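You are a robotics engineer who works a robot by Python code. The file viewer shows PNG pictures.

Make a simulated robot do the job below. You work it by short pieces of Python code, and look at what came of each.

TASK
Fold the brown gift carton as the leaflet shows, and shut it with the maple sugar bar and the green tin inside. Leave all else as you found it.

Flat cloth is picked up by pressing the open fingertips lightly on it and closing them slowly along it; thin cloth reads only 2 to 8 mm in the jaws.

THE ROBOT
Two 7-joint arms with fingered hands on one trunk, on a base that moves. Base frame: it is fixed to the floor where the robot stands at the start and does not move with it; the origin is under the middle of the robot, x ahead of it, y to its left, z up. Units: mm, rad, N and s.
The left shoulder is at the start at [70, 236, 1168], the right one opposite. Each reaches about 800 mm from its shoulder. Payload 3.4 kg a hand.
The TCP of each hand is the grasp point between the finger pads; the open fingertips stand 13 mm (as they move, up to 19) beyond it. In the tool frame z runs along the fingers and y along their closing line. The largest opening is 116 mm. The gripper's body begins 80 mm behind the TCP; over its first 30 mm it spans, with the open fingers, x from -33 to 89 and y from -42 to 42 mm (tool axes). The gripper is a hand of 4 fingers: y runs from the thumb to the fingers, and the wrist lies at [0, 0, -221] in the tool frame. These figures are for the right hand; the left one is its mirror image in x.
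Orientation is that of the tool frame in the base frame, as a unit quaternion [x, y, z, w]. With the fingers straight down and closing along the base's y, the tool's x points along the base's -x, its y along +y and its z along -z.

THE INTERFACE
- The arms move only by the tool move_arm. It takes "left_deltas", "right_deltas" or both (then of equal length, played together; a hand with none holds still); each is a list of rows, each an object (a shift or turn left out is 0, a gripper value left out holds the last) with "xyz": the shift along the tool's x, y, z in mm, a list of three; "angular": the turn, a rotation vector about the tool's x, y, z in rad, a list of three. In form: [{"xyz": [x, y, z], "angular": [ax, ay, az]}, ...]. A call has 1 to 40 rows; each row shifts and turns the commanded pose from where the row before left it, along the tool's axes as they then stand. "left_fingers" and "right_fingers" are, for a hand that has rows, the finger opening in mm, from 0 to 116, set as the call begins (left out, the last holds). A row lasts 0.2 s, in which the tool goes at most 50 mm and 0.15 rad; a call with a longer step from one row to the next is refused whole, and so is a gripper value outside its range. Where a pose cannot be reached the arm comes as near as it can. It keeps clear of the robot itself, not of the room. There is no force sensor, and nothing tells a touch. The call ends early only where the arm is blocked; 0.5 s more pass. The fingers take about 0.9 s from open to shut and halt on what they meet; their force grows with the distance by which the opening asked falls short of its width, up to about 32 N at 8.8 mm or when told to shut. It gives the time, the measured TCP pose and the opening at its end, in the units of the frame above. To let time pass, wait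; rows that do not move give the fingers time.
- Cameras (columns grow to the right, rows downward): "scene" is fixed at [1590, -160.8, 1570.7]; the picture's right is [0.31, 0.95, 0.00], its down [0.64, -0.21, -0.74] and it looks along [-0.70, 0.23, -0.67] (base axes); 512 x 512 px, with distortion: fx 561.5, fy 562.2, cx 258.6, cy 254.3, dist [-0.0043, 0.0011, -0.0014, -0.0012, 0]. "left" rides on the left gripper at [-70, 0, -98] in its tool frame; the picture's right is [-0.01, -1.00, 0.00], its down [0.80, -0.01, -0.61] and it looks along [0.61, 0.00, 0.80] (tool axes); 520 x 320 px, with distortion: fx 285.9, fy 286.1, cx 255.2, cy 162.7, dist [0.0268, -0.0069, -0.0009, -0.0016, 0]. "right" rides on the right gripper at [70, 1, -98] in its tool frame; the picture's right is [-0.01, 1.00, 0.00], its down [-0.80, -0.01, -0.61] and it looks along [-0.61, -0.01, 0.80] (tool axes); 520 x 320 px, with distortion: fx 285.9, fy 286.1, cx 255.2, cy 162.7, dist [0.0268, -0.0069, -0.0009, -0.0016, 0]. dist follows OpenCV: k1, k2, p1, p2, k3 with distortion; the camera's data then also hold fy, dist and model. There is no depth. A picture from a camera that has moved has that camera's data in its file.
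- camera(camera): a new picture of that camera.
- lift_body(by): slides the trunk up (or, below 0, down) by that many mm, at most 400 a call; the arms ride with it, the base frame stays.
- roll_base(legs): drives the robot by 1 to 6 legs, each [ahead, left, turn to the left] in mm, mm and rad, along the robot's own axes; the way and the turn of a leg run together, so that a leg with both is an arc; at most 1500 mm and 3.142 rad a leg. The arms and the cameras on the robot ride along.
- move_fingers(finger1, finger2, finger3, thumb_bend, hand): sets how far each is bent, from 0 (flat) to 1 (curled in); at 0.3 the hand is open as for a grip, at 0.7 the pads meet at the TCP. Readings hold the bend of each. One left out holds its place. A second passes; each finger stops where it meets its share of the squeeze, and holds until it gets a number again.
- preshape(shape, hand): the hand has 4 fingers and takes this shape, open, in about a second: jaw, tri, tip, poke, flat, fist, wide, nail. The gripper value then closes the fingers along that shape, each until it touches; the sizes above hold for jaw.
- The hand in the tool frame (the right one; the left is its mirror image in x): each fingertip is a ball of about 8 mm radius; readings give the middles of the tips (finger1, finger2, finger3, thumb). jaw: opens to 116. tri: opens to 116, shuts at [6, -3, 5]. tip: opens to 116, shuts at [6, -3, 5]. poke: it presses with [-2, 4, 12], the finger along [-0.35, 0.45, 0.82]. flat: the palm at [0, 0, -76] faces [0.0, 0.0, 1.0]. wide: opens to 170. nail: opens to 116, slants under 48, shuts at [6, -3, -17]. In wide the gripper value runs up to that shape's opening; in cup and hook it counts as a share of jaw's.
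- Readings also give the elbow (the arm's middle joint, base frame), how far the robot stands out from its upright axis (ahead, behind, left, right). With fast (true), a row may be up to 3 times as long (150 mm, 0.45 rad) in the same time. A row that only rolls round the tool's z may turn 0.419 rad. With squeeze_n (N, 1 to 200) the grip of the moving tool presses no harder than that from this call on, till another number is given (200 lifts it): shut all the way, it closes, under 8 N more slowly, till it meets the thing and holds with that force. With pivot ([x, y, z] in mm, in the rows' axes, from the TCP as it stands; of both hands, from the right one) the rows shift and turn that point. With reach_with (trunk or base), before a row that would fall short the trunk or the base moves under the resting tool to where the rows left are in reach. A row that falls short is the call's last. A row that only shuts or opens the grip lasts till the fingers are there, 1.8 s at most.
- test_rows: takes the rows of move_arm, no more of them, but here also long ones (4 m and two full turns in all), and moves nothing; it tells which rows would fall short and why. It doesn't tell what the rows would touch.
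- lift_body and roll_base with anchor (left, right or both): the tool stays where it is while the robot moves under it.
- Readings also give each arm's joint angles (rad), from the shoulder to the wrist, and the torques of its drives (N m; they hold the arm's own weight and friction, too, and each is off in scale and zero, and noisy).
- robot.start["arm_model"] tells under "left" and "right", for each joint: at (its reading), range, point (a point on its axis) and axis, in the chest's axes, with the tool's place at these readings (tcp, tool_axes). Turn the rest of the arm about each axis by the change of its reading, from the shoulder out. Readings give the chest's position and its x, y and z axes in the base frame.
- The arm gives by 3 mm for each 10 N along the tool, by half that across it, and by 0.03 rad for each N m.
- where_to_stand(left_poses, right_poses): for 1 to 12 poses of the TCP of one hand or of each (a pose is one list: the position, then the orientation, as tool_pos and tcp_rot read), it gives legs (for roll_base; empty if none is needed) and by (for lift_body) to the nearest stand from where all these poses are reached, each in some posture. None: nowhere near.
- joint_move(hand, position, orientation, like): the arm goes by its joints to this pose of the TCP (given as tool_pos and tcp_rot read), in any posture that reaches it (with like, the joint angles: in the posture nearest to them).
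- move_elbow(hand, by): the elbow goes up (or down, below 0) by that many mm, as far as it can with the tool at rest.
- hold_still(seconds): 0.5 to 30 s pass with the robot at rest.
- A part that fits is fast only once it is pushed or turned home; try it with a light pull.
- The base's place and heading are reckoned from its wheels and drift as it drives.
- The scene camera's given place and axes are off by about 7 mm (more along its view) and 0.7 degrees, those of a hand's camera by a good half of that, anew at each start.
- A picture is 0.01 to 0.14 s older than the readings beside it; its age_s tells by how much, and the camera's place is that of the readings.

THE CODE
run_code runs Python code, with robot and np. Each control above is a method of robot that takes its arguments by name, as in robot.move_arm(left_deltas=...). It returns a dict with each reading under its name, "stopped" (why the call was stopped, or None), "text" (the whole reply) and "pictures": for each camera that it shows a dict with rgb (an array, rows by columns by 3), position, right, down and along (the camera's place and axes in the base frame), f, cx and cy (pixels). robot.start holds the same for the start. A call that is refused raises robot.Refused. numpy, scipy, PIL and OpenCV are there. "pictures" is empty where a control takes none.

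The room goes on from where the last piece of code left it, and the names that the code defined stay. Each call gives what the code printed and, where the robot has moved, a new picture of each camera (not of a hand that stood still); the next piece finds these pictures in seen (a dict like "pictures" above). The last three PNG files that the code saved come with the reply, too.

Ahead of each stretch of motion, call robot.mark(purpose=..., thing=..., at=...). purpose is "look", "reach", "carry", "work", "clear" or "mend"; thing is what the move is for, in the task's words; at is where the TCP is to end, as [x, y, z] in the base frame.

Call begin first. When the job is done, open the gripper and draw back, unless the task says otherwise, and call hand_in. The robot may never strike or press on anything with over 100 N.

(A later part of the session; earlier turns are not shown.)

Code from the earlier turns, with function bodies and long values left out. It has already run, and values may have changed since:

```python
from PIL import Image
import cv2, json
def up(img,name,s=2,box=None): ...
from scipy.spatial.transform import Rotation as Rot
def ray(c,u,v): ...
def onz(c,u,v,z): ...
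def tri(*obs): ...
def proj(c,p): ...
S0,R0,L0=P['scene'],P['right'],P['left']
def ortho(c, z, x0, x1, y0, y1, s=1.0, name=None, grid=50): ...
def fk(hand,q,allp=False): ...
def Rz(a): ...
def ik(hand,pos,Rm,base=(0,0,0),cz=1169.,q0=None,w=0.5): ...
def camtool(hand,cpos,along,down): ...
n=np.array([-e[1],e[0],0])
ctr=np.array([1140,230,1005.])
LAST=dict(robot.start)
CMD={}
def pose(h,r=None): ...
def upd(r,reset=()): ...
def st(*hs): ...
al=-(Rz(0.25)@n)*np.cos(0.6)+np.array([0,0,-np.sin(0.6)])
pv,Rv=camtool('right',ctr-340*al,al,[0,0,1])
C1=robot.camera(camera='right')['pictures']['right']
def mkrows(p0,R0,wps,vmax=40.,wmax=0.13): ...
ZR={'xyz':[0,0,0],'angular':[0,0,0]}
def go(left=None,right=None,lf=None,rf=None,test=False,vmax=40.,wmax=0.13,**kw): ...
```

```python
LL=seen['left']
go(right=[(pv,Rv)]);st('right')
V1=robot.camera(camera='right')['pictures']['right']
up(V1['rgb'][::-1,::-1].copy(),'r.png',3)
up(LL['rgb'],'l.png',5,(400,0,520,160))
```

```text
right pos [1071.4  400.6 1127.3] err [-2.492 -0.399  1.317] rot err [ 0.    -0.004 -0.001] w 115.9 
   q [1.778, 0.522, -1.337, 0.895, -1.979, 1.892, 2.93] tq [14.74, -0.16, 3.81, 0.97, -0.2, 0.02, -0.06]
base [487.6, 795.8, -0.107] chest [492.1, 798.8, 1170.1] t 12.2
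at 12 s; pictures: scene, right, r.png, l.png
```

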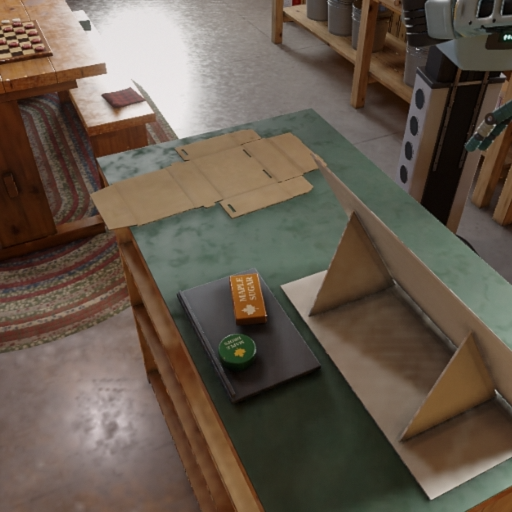

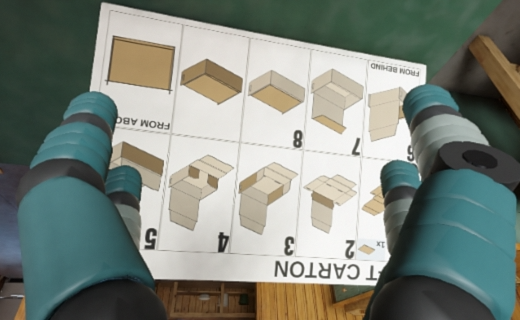

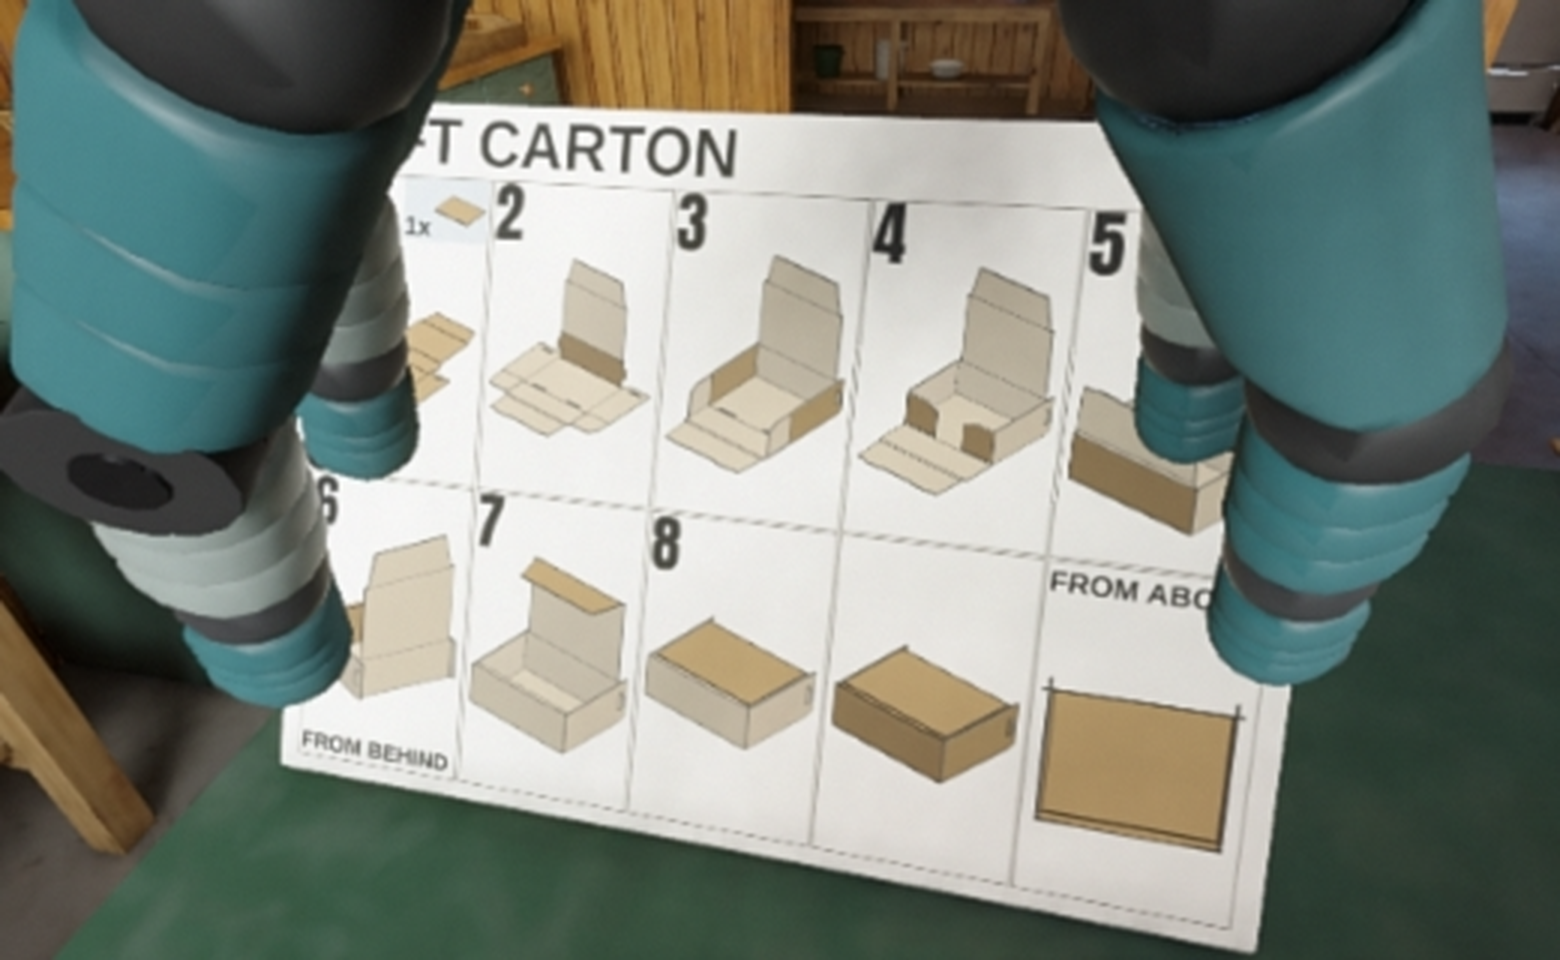

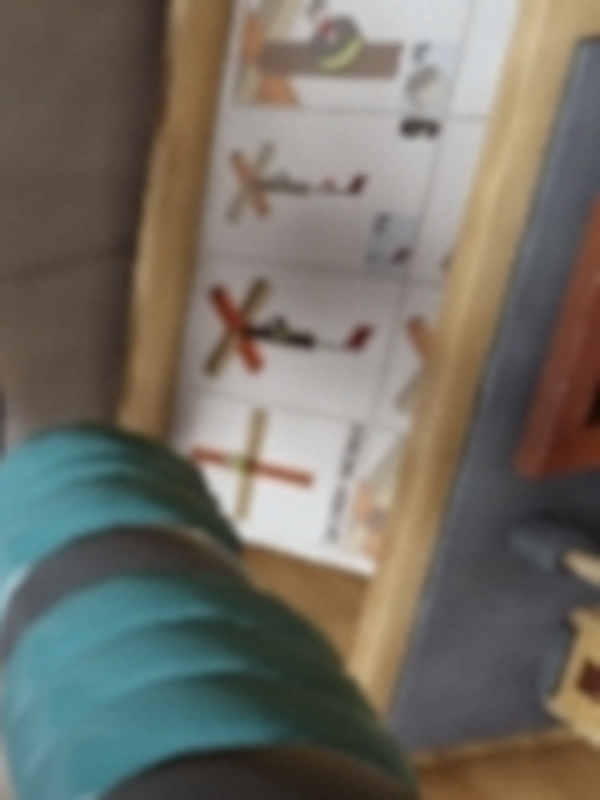

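```python
r=upd(robot.preshape(shape='wide',hand='right'));print(r['right_fingertips'],r['right_bend'],r['right_width'])
V2=robot.camera(camera='right')['pictures']['right']
im=V2['rgb'][::-1,::-1].copy()
up(im,'r.png',3)
up(im,'r1.png',7,(90,50,270,260))
up(im,'r2.png',6,(260,55,440,300))
```

```text
[[19.0, 91.4, -11.3], [-18.6, 93.6, -13.3], [-19.6, -94.1, -12.5], [18.9, -94.2, -12.6]] [0.0, 0.0, 0.0, 0.0] 169.4
at 13 s; pictures: scene, right, r.png, r1.png, r2.png
```

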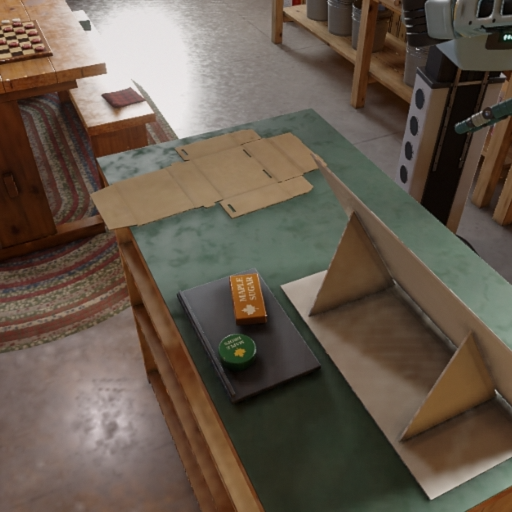

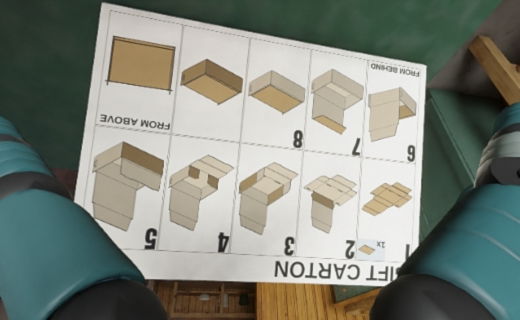

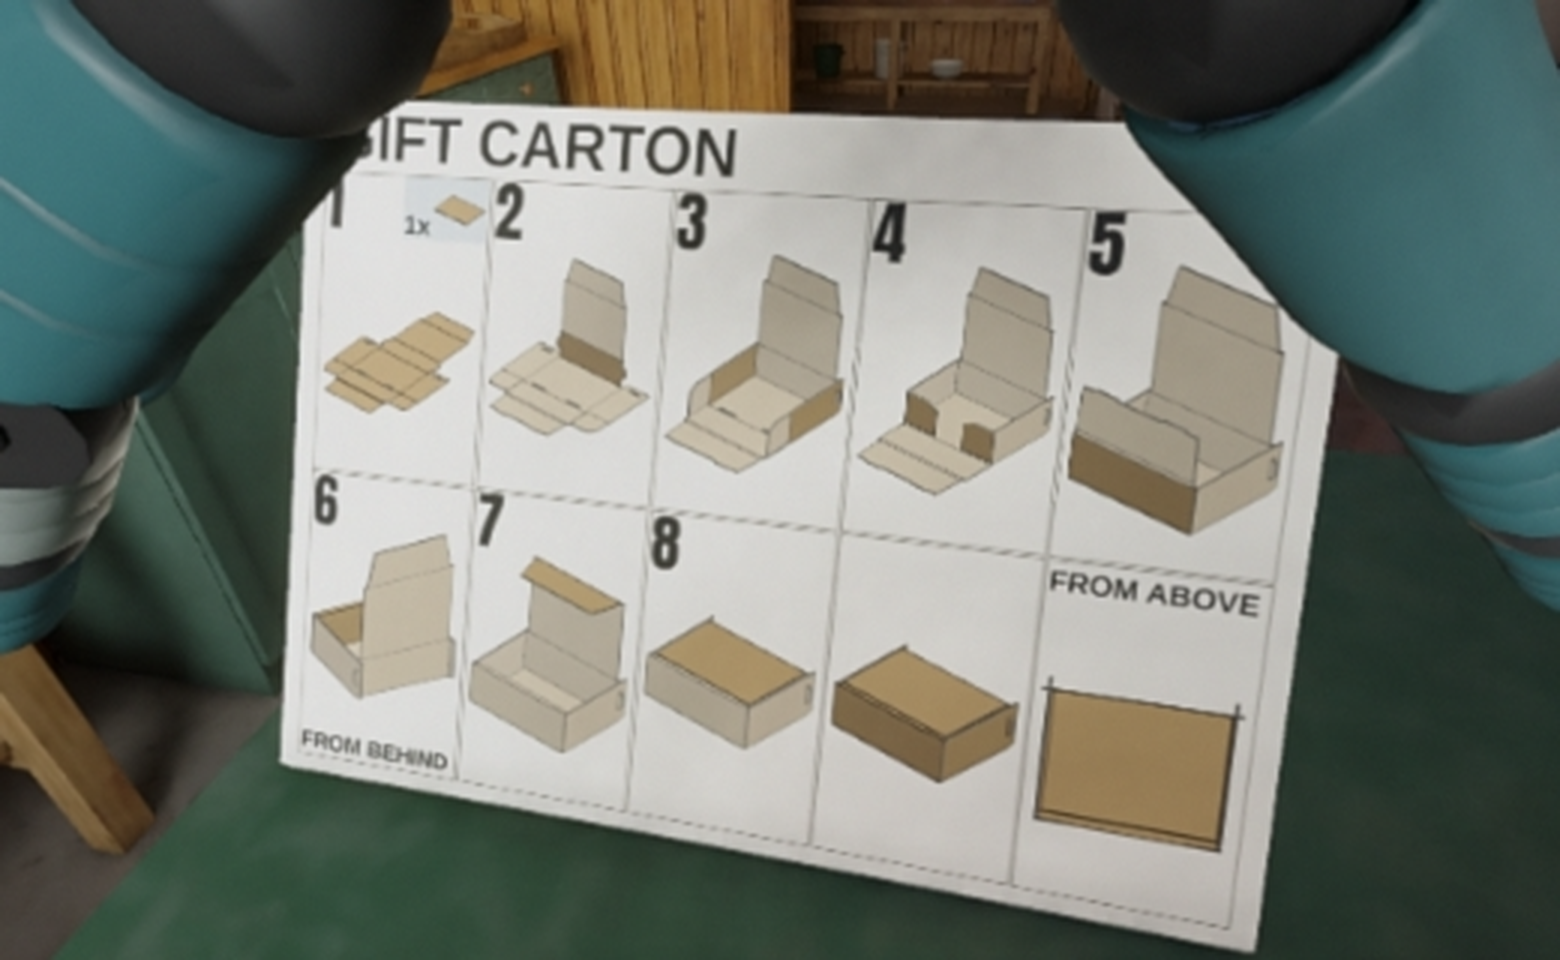

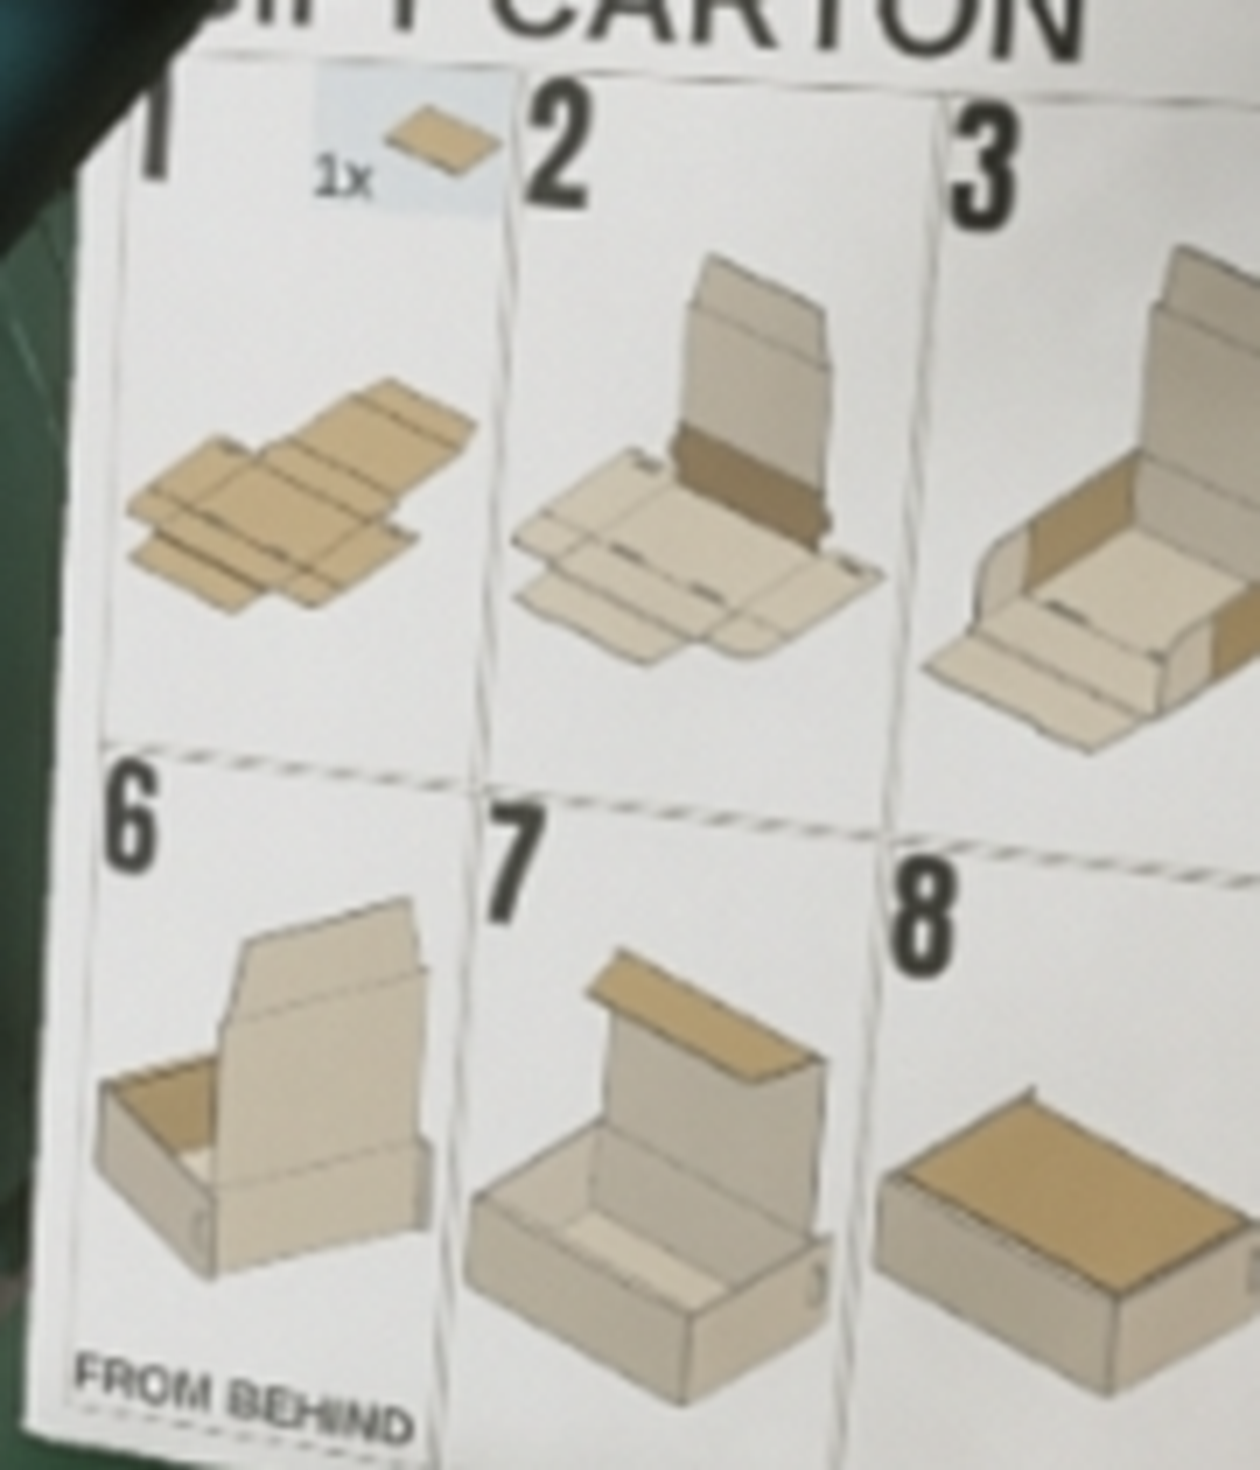

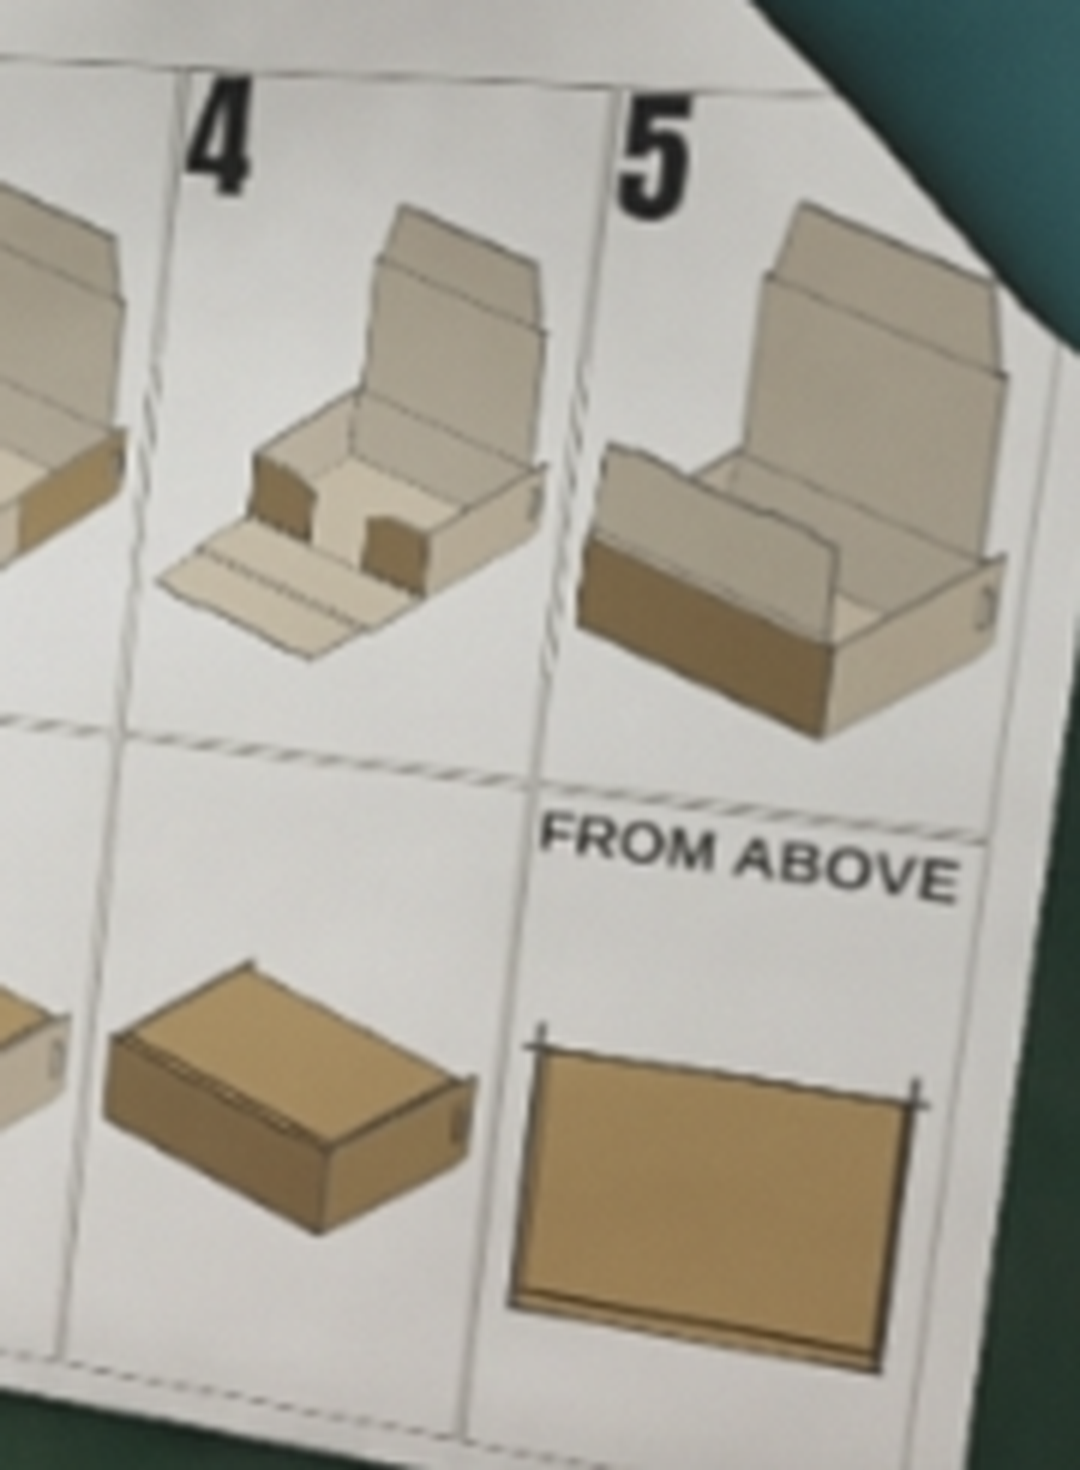

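```python
a=ortho(C1,875,400,760,-60,340,3.2,'o1.png',50)
up(C1['rgb'],'c1.png',8,(100,0,260,100))
up(C1['rgb'],'c2.png',8,(160,160,400,250))
```

```text
at 13 s; pictures: o1.png, c1.png, c2.png
```

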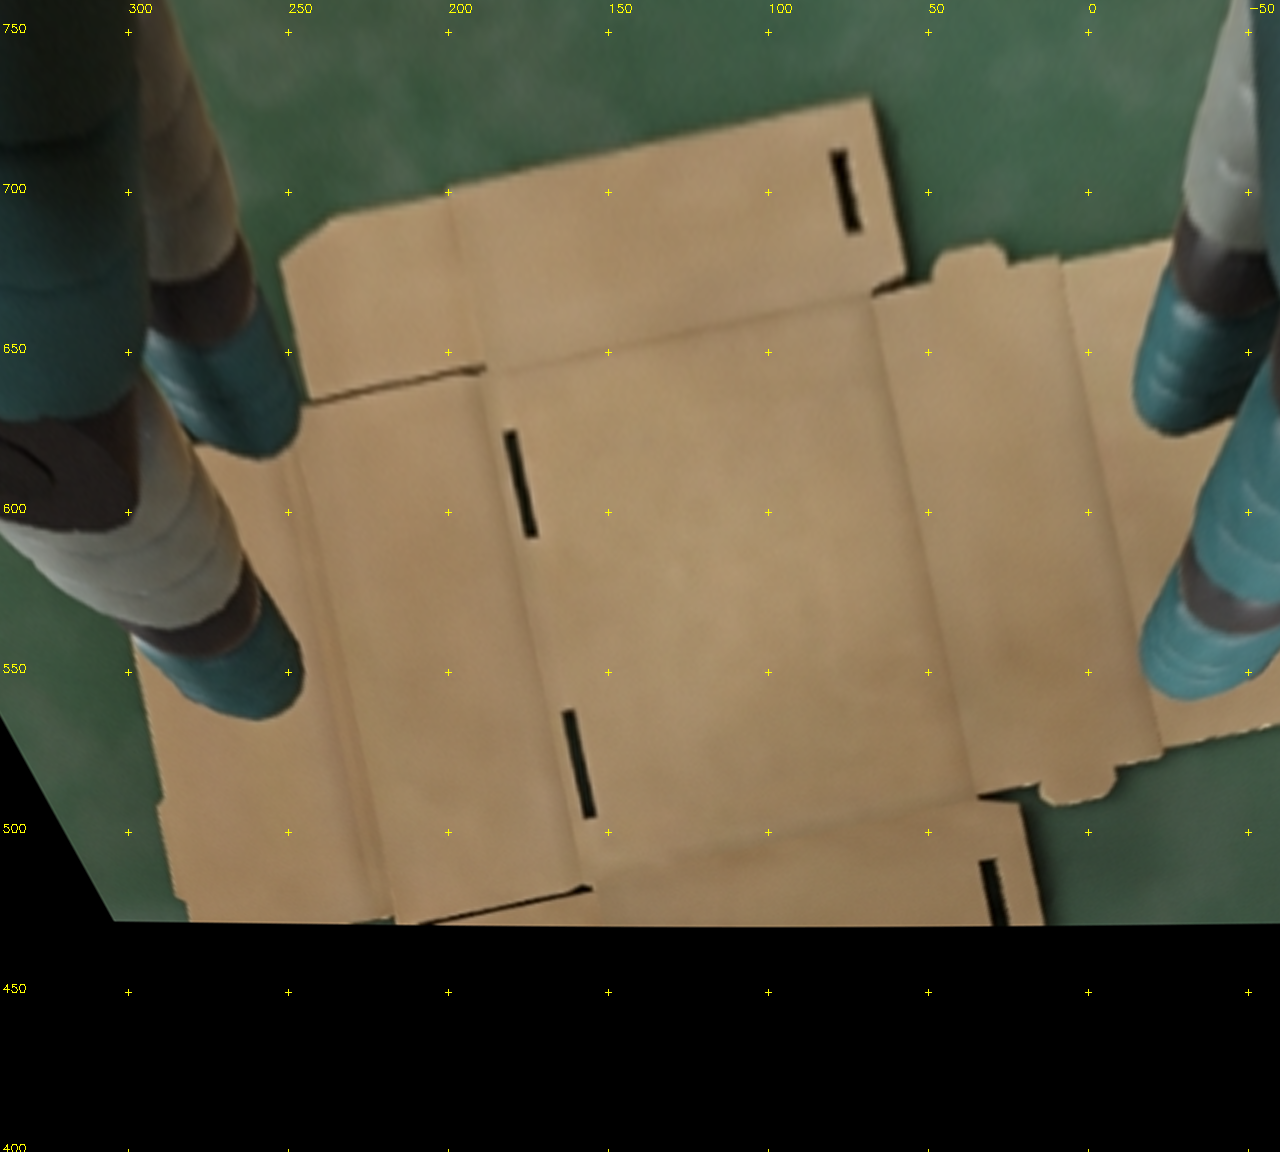

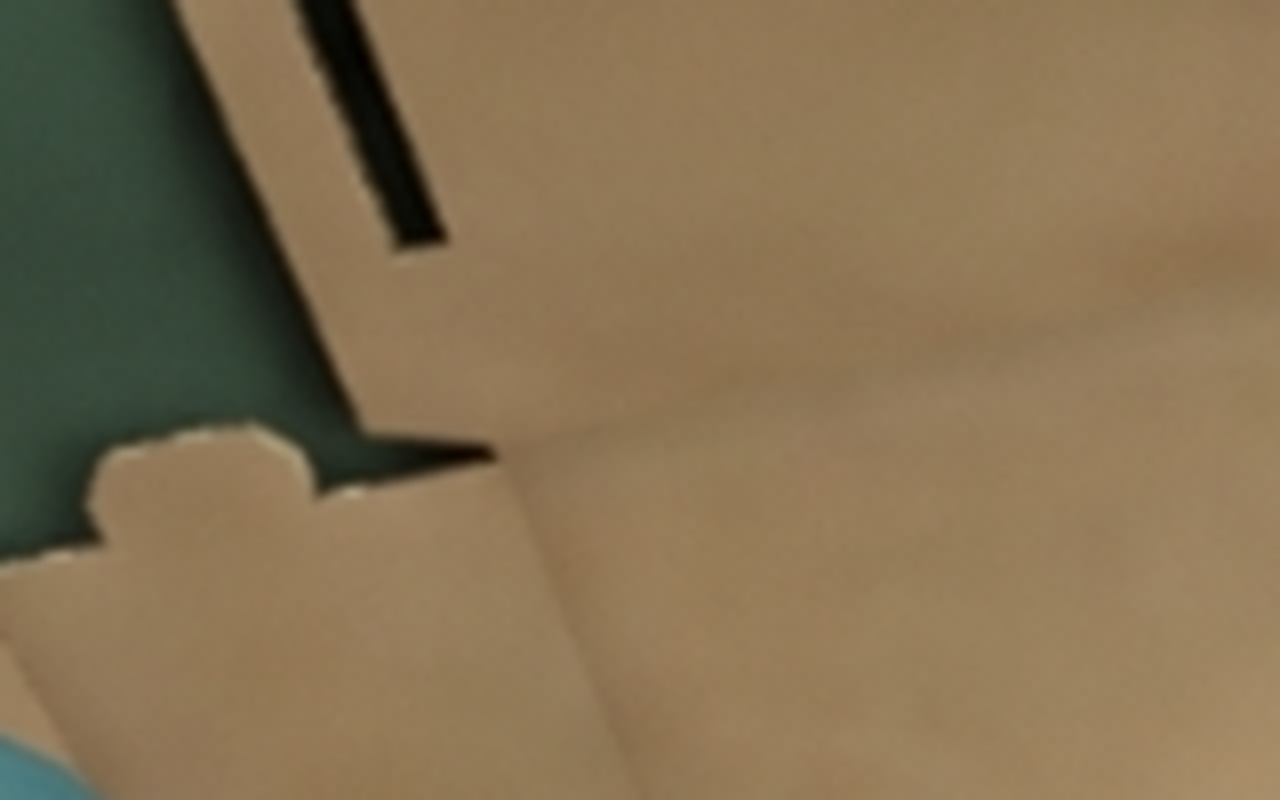

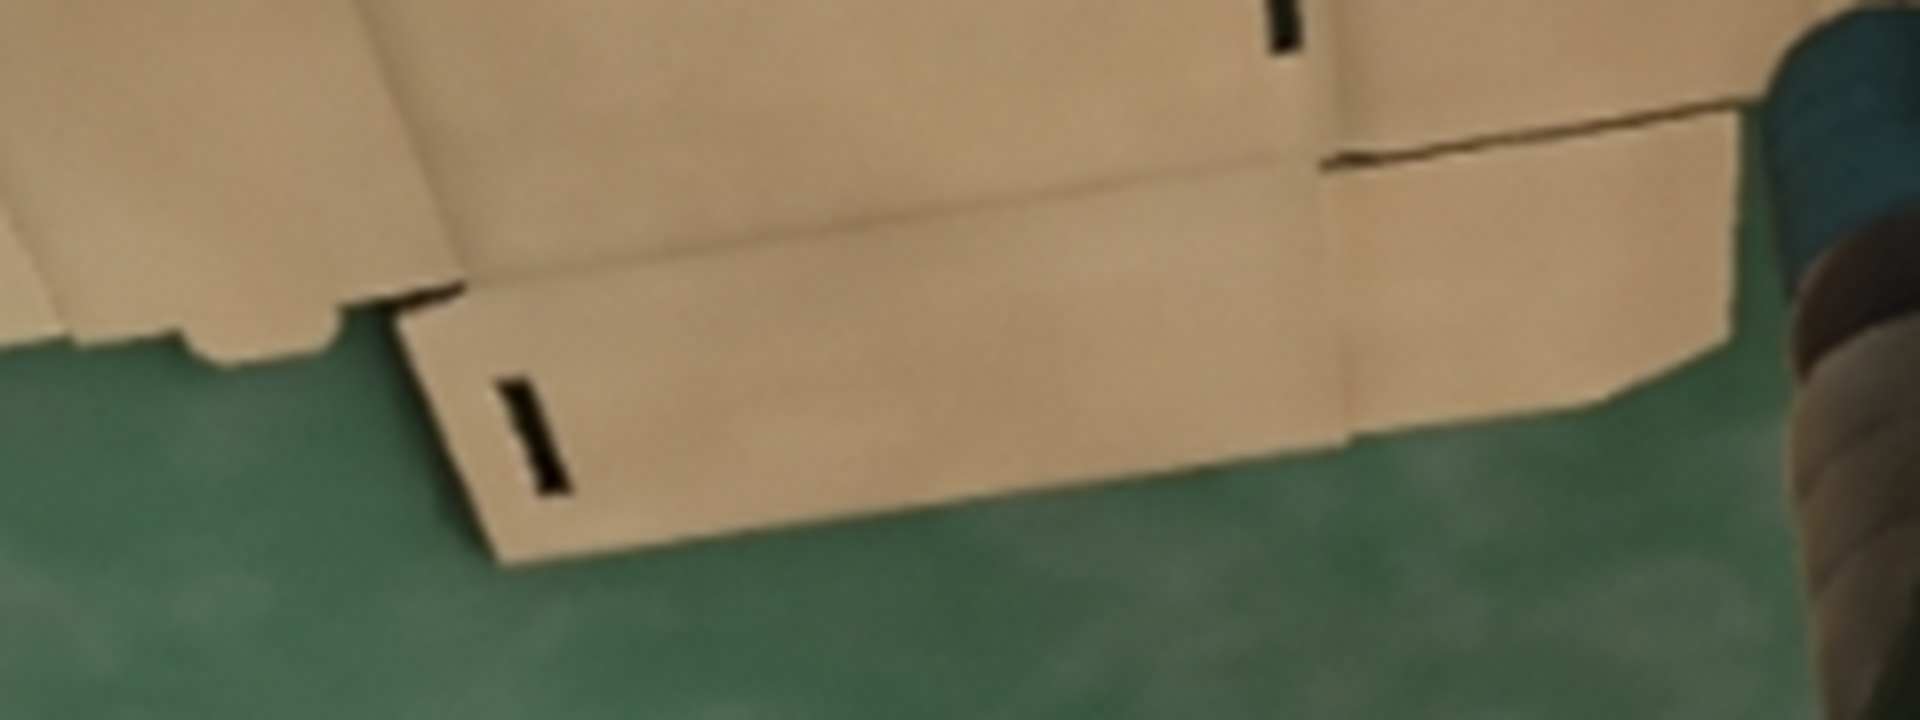

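```python
print('R0-C1')
print(tri((R0,504,47.7),(C1,161.7,56.7)))
print(tri((R0,491.3,44.7),(C1,145.2,53.6)))
print(tri((R0,426,64.3),(C1,96.7,70.7)))
print(tri((R0,511.3,21.3),(C1,149.2,30.8)))
def sp(x,y): return (x/4+80-0.375,y/4+100-0.375)
print('S0-C1')
for nm,s,c in [('A',sp(441,242),(161.7,56.7)),('B',sp(570,399),(217.7,195.6)),('far outer back',sp(611,474),(222.1,230.4)),('slot1',sp(669,213),(311,68)),('slot2',sp(749,295),(319.5,153)),('far slot',sp(607,432),(226.3,214.1)),('far ear',sp(933,347),(375.8,202)),('tabfar',sp(522,429),(194.3,204.5))]:
    print(nm,tri((S0,*s),(C1,*c)))
print('S0-L0')
print(tri((S0,*sp(690,118)),(L0,320.7,41.3)),tri((S0,*sp(600,134)),(L0,385,42.7)))
```

```text
R0-C1
(array([512.813,  30.769, 862.587]), [2.2, 2.2])
(array([509.824,  17.761, 864.067]), [2.2, 2.2])
(array([525.763, -29.482, 861.941]), [1.9, 1.9])
(array([492.145,  25.101, 863.473]), [2.1, 2.1])
S0-C1
A (array([510.606,  33.347, 875.98 ]), [1.6, 1.6])
B (array([670.825,  64.899, 872.117]), [2.2, 2.2])
far outer back (array([735.358,  66.683, 870.576]), [0.7, 0.7])
slot1 (array([520.822, 161.091, 875.67 ]), [2.5, 2.5])
slot2 (array([610.339, 179.997, 872.695]), [1.7, 1.7])
far slot (array([703.061,  74.185, 871.709]), [0.9, 0.9])
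far ear (array([684.954, 258.518, 869.842]), [2.3, 2.3])
tabfar (array([686.742,  35.069, 871.015]), [2.3, 2.3])
S0-L0
(array([427.856, 210.988, 876.948]), [4.9, 4.9]) (array([426.44 , 153.306, 875.059]), [4.2, 4.2])
at 13 s; pictures: none, as the robot has not moved
```

```python
Z=863.
A=onz(C1,161.7,56.7,Z);B=onz(C1,217.7,195.6,Z);print(A,B,np.linalg.norm(B-A),np.degrees(np.arctan2(*(B-A)[1::-1])))
def view(c,O,ex,ey,x0,x1,y0,y1,s=3.,name=None,grid=20):
    # plane picture: columns along ex, rows up along ey
    W=int((x1-x0)*s);H=int((y1-y0)*s)
    XX,YY=np.meshgrid(x0+(np.arange(W)+.5)/s,y1-(np.arange(H)+.5)/s)
    pts=np.array(O)+XX.reshape(-1,1)*ex+YY.reshape(-1,1)*ey
    p=pts-c['position'];q=np.stack([p@c['right'],p@c['down'],p@c['along']],1)
    a=q[:,0]/q[:,2];b=q[:,1]/q[:,2];r2=a*a+b*b;k=c['dist'];f=1+k[0]*r2+k[1]*r2*r2
    a2=a*f+2*k[2]*a*b+k[3]*(r2+2*a*a);b2=b*f+k[2]*(r2+2*b*b)+2*k[3]*a*b
    u=(a2*c['f']+c['cx']);v=(b2*c['fy']+c['cy']);u[(q[:,2]<=1)|(r2>2.5)]=-10
    im=np.ascontiguousarray(cv2.remap(c['rgb'],u.reshape(H,W).astype(np.float32),v.reshape(H,W).astype(np.float32),cv2.INTER_CUBIC))
    if grid:
        for x in np.arange(np.ceil(x0/grid)*grid,x1,grid):
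            cc=int((x-x0)*s);cv2.putText(im,str(int(x)),(cc,12),0,0.4,(255,255,0),1)
            for y in np.arange(np.ceil(y0/grid)*grid,y1,grid):
                cv2.drawMarker(im,(cc,int((y1-y)*s)),(0,255,255),0,5,1)
        for y in np.arange(np.ceil(y0/grid)*grid,y1,grid): cv2.putText(im,str(int(y)),(2,int((y1-y)*s)),0,0.4,(255,255,0),1)
    if name: Image.fromarray(im).save(name)
    return im
U=(B-A)/np.linalg.norm(B-A);Vv=np.array([-U[1],U[0],0]);O=(A+B)/2
_=view(C1,O,U,Vv,-160,160,-100,270,4,'o1.png')
_=view(R0,O,U,Vv,-160,160,-270,40,4,'o2.png')
print([onz(L0,*p,Z) for p in[(143,100),(519,58),(104,1)]],[onz(R0,*p,Z) for p in[(267,2),(301,318),(273,2)]])
print(onz(S0,92,135,450),onz(S0,152,122,450))
```

```text
[514.94   30.732 863.   ] [680.065  65.281 863.   ] 168.70006056247593 11.817376347679678
[array([366.095, 391.987, 863.   ]), array([411.845,  20.339, 863.   ]), array([457.093, 403.754, 863.   ])] [array([ 473.711, -171.178,  863.   ]), array([999.322, -98.259, 863.   ]), array([ 473.747, -166.5  ,  863.   ])]
[-445.959 -170.358  450.   ] [-474.311   69.287  450.   ]
at 13 s; pictures: o1.png, o2.png
```

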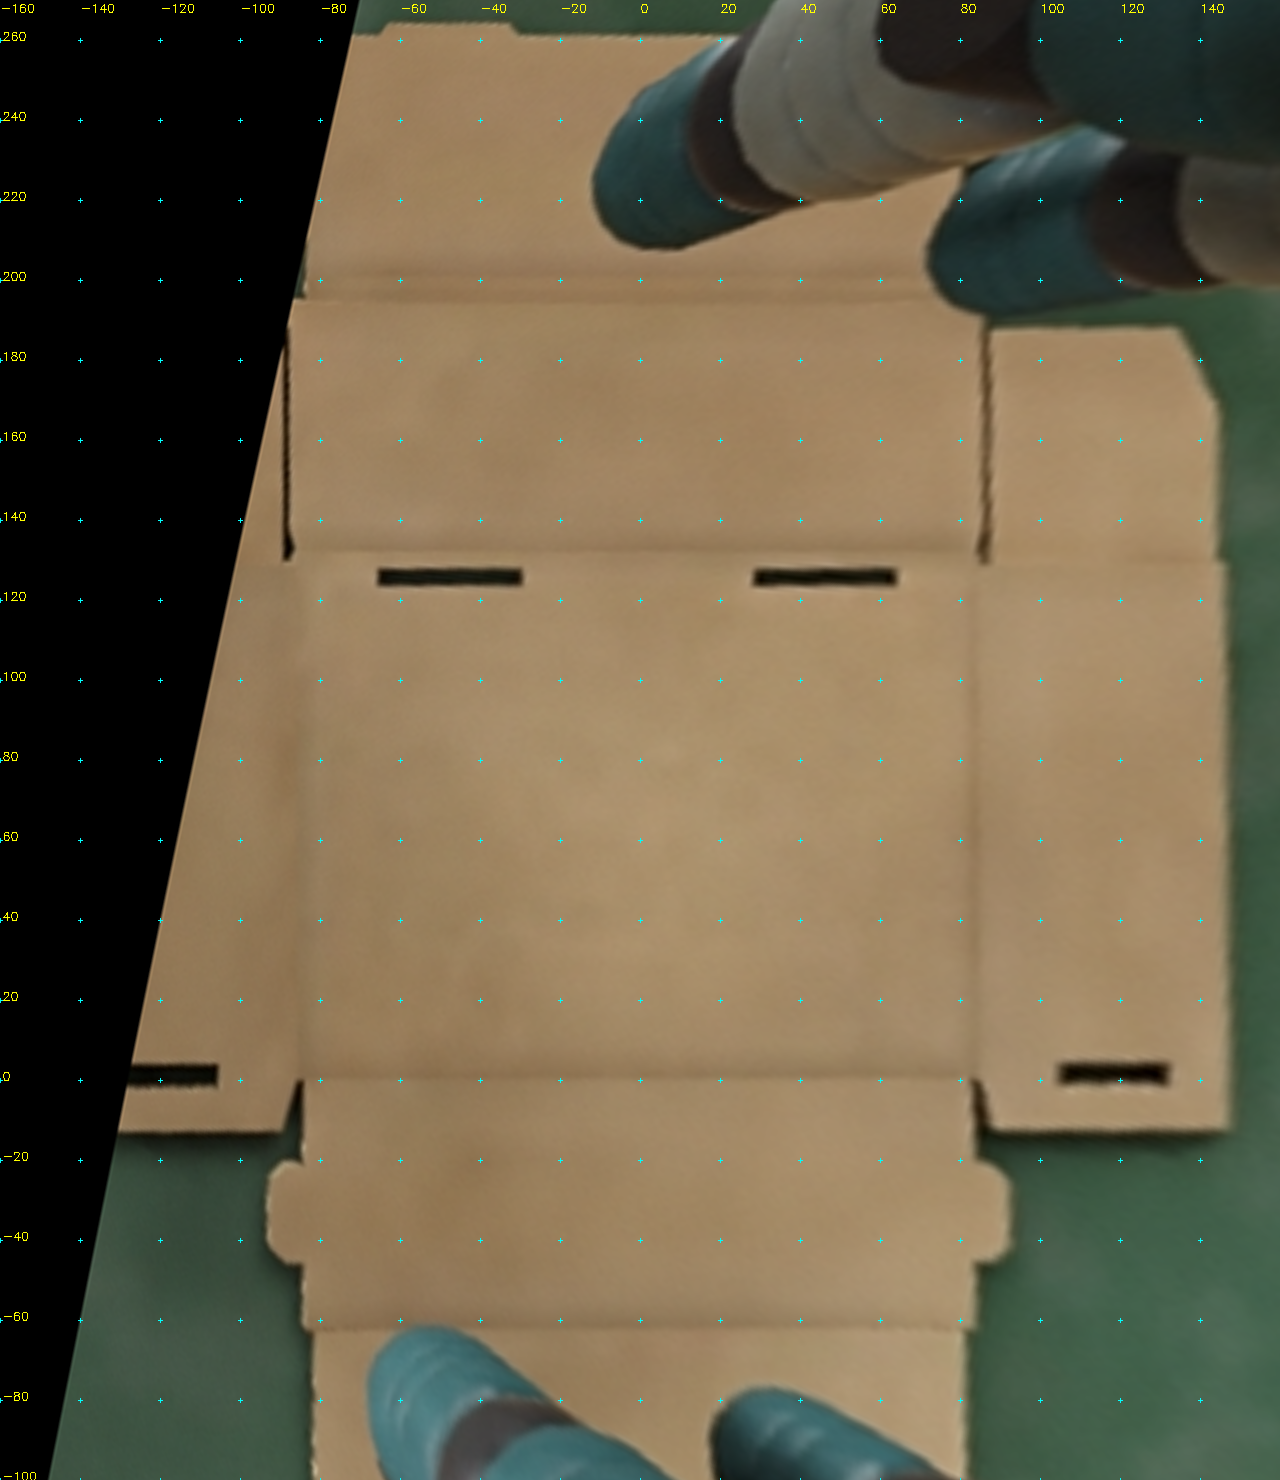

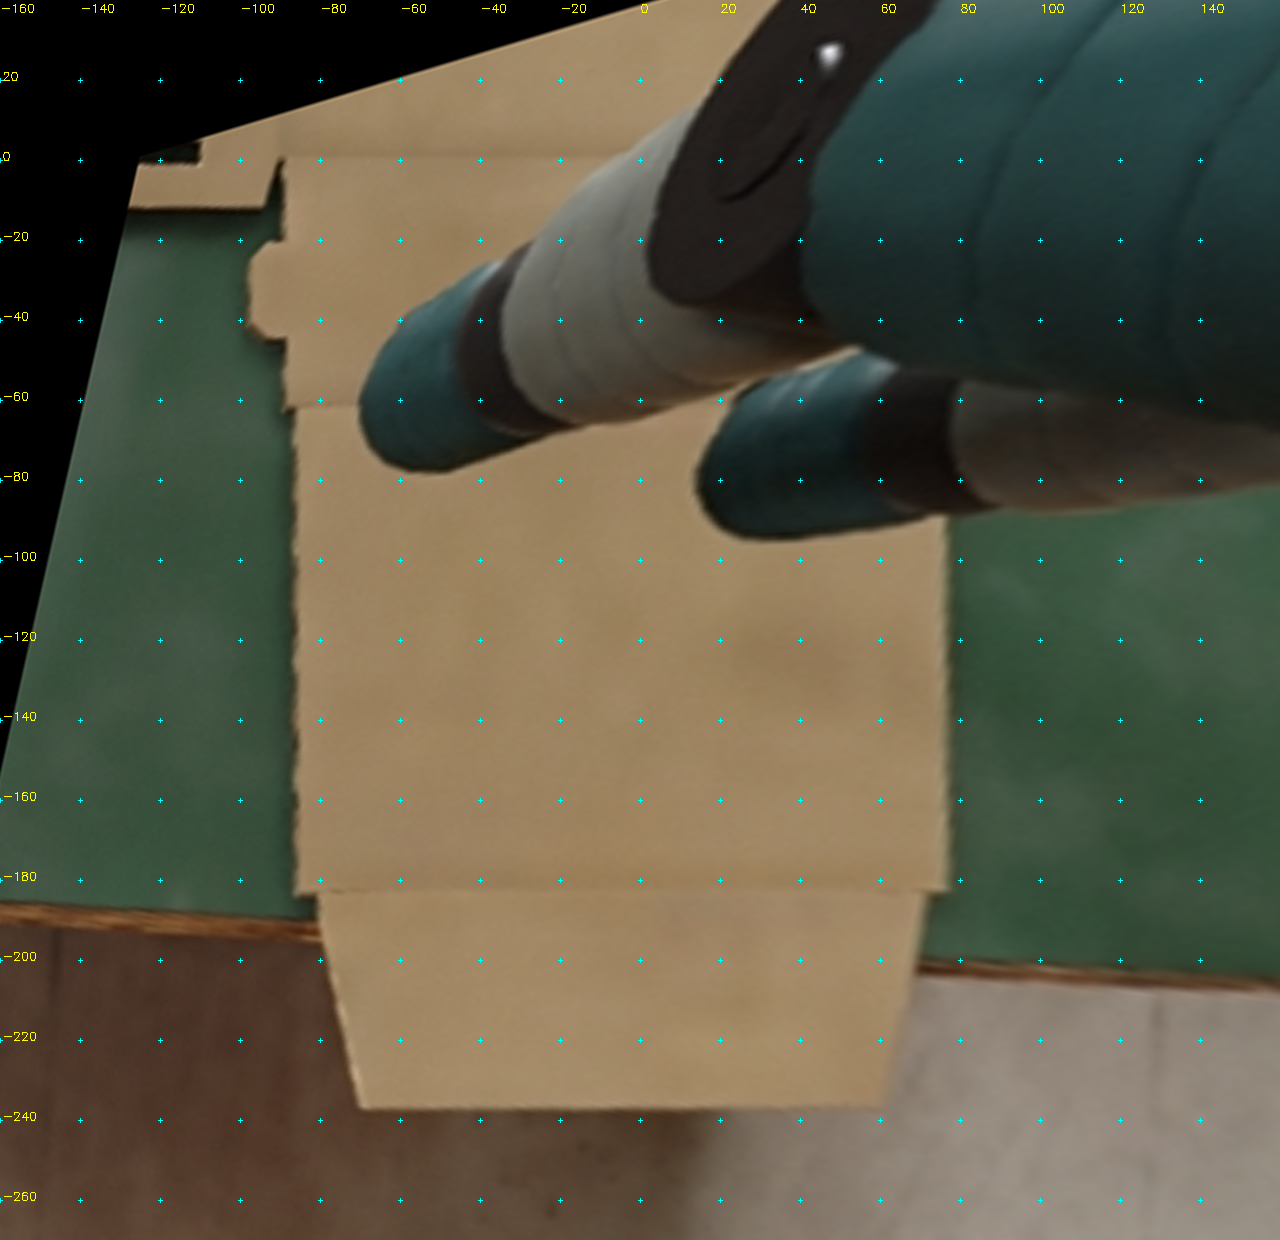

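```python
W=np.array([0,0,1.])
def unit(v): v=np.array(v,float);return v/np.linalg.norm(v)
class Fr:
    def __init__(s,O,ang): s.O=np.array(O,float);s.a=ang;s.R=Rz(ang)
    def p(s,*x): return s.O+s.R@np.array(x if len(x)==3 else x[0],float)
    def inv(s,p): return (np.array(p)-s.O)@s.R
    def __call__(s,p,R): return s.O+s.R@np.array(p,float),s.R@R
def RZX(z,x):
    z=unit(z);x=np.array(x,float);x=unit(x-z*(x@z));return np.stack([x,np.cross(z,x),z],1)
d2r=np.pi/180
def backpose(th,r,u=-57,off=0,tilt=20):
    th*=d2r;t=tilt*d2r
    rh=np.array([0,-np.cos(th),np.sin(th)]);nh=np.array([0,np.sin(th),np.cos(th)]);uh=np.array([1.,0,0])
    return u*uh+r*rh+off*nh,RZX(uh*np.cos(t)-rh*np.sin(t),rh)
F0=Fr([595,48,863],11.8*d2r);F1=Fr([575,100,863],70*d2r)
Rpress=RZX([0,-np.sin(25*d2r),-np.cos(25*d2r)],[0,-1,0])
for base in [(40,100,0.11),(70,100,0.11),(70,160,0.11),(70,40,0.11)]:
  for cz in [1169,1240]:
    print(base,cz)
    q=np.array([1.278,0.641,-0.946,1.639,-1.0,0.5,0])
    for nm,ps in [('R1',F0(*backpose(0,232,-50,20))),('R2',F0(*backpose(35,215))),('R3',F0(*backpose(65,100))),('R4',F0(*backpose(90,33))),('R5',F1(*backpose(90,33)))]:
        q,er=ik('right',*ps,base,cz,q);print('  ',nm,q,round(er,1))
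    q=None
    for nm,ps in [('L1',F0([10,75,13],Rpress)),('L2',F1([140,25,10],RZX([-.7,0,-.7],[0,-1,0])))]:
        q,er=ik('left',*ps,base,cz,q);print('  ',nm,q,round(er,1))
```

```text
(40, 100, 0.11) 1169
   R1 [ 0.654  1.384 -1.5    1.662 -1.939 -0.802  0.04 ] 0.0
   R2 [ 0.67   1.683 -1.221  2.231 -1.118 -0.369 -1.235] 0.0
   R3 [ 0.914  1.214 -1.5    2.398 -0.311 -0.956 -2.664] 0.0
   R4 [ 0.975  0.873 -1.725  2.236 -0.383 -1.317 -3.002] 0.0
   R5 [ 0.74   1.091 -1.193  1.815 -0.711  0.387 -3.002] 0.0
   L1 [ 1.044  0.169 -1.017  1.181 -1.961  1.393  0.9  ] 0.0
   L2 [ 1.256  0.041 -0.75   0.199 -1.684  1.681  1.193] 5.3
(40, 100, 0.11) 1240
   R1 [ 0.585  1.176 -1.539  1.381 -1.988 -0.929  0.076] 0.0
   R2 [ 0.715  1.528 -1.441  2.072 -1.352 -0.485 -1.118] 0.0
   R3 [ 0.897  1.117 -1.685  2.218 -0.569 -0.944 -2.46 ] 0.0
   R4 [ 0.867  0.791 -1.785  2.025 -0.544 -1.253 -2.866] 0.0
   R5 [ 0.306  0.827 -0.733  1.618 -1.046  0.58  -3.002] 0.0
   L1 [ 0.956  0.128 -1.048  1.044 -2.002  1.259  0.797] 0.0
   L2 [ 1.146  0.045 -0.807  0.199 -1.649  1.538  1.119] 19.2
(70, 100, 0.11) 1169
   R1 [ 0.619  1.45  -1.533  1.754 -1.907 -0.856 -0.024] 0.0
   R2 [ 0.609  1.776 -1.234  2.327 -1.188 -0.449 -1.177] 0.0
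   R3 [ 0.82   1.249 -1.476  2.49  -0.379 -1.013 -2.664] 0.0
   R4 [ 0.939  0.88  -1.759  2.311 -0.442 -1.396 -3.002] 0.0
   R5 [ 0.663  1.159 -1.167  1.935 -0.728  0.327 -3.002] 0.0
   L1 [ 0.966  0.235 -0.994  1.373 -2.004  1.429  0.989] 0.0
   L2 [ 1.031  0.237 -0.723  0.74  -1.647  1.716  1.439] 0.0
(70, 100, 0.11) 1240
   R1 [ 0.527  1.237 -1.541  1.478 -1.959 -0.969  0.008] 0.0
   R2 [ 0.627  1.597 -1.425  2.161 -1.372 -0.554 -1.13 ] 0.0
   R3 [ 0.778  1.15  -1.634  2.3   -0.632 -0.993 -2.485] 0.0
   R4 [ 0.75   0.813 -1.732  2.094 -0.619 -1.298 -2.912] 0.0
   R5 [ 0.215  0.891 -0.72   1.738 -1.044  0.514 -3.002] 0.0
   L1 [ 0.867  0.204 -1.022  1.252 -2.067  1.299  0.89 ] 0.0
   L2 [ 1.119  0.045 -0.713  0.205 -1.738  1.605  1.106] 0.4
(70, 160, 0.11) 1169
   R1 [ 0.436  1.488 -1.354  1.603  1.081  0.934 -2.944] 0.0
   R2 [ 1.856  1.998 -2.283  2.21   0.456  0.113 -3.002] 0.0
   R3 [ 1.637  1.492 -2.32   2.506 -0.5   -0.827 -2.437] 0.0
   R4 [ 1.436  1.01  -2.3    2.388 -0.447 -1.349 -2.711] 0.0
   R5 [ 0.161  1.167 -0.579  1.897 -0.824  0.566 -3.002] 0.0
   L1 [ 0.999  0.067 -1.034  1.246 -2.063  1.401  1.042] 0.0
   L2 [ 1.017  0.132 -0.721  0.76  -1.696  1.66   1.525] 0.0
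(70, 160, 0.11) 1240
   R1 [ 0.552  1.263 -1.59   1.317 -2.045 -1.069  0.195] 0.0
   R2 [ 0.663  1.696 -1.483  2.053 -1.708 -0.57  -0.738] 0.0
   R3 [ 0.765  1.368 -1.64   2.314 -0.757 -0.838 -2.322] 0.0
   R4 [ 0.728  1.029 -1.73   2.163 -0.695 -1.178 -2.83 ] 0.0
   R5 [-0.053  0.757 -0.264  1.701 -1.209  0.829 -3.002] 0.0
   L1 [ 0.904  0.036 -1.065  1.117 -2.116  1.265  0.944] 0.0
   L2 [ 1.074 -0.023 -0.719  0.307 -1.751  1.548  1.231] 0.0
(70, 40, 0.11) 1169
   R1 [ 0.578  1.37  -1.471  1.861 -1.751 -0.785 -0.262] 0.0
   R2 [ 0.691  1.6   -1.273  2.399 -0.747 -0.523 -1.689] 0.0
   R3 [ 0.877  0.976 -1.519  2.418 -0.333 -1.203 -2.744] 0.0
   R4 [ 1.     0.626 -1.789  2.19  -0.36  -1.525 -3.002] 0.0
   R5 [ 1.022  1.024 -1.572  1.93  -0.632  0.125 -3.002] 0.0
   L1 [ 0.948  0.394 -0.965  1.447 -1.925  1.437  0.913] 0.0
   L2 [ 1.082  0.309 -0.746  0.626 -1.607  1.771  1.308] 0.0
(70, 40, 0.11) 1240
   R1 [ 0.49   1.172 -1.478  1.588 -1.861 -0.884 -0.186] 0.0
   R2 [ 0.677  1.451 -1.453  2.226 -1.053 -0.602 -1.51 ] 0.0
   R3 [ 0.806  0.917 -1.645  2.236 -0.551 -1.138 -2.584] 0.0
   R4 [ 0.788  0.591 -1.749  1.983 -0.549 -1.396 -2.95 ] 0.0
   R5 [ 0.55   0.872 -1.156  1.733 -0.914  0.273 -3.002] 0.0
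   L1 [ 0.847  0.357 -0.99   1.331 -1.991  1.311  0.813] 0.0
   L2 [ 1.127  0.147 -0.732  0.199 -1.711  1.652  1.028] 5.6
at 13 s; pictures: none, as the robot has not moved
```

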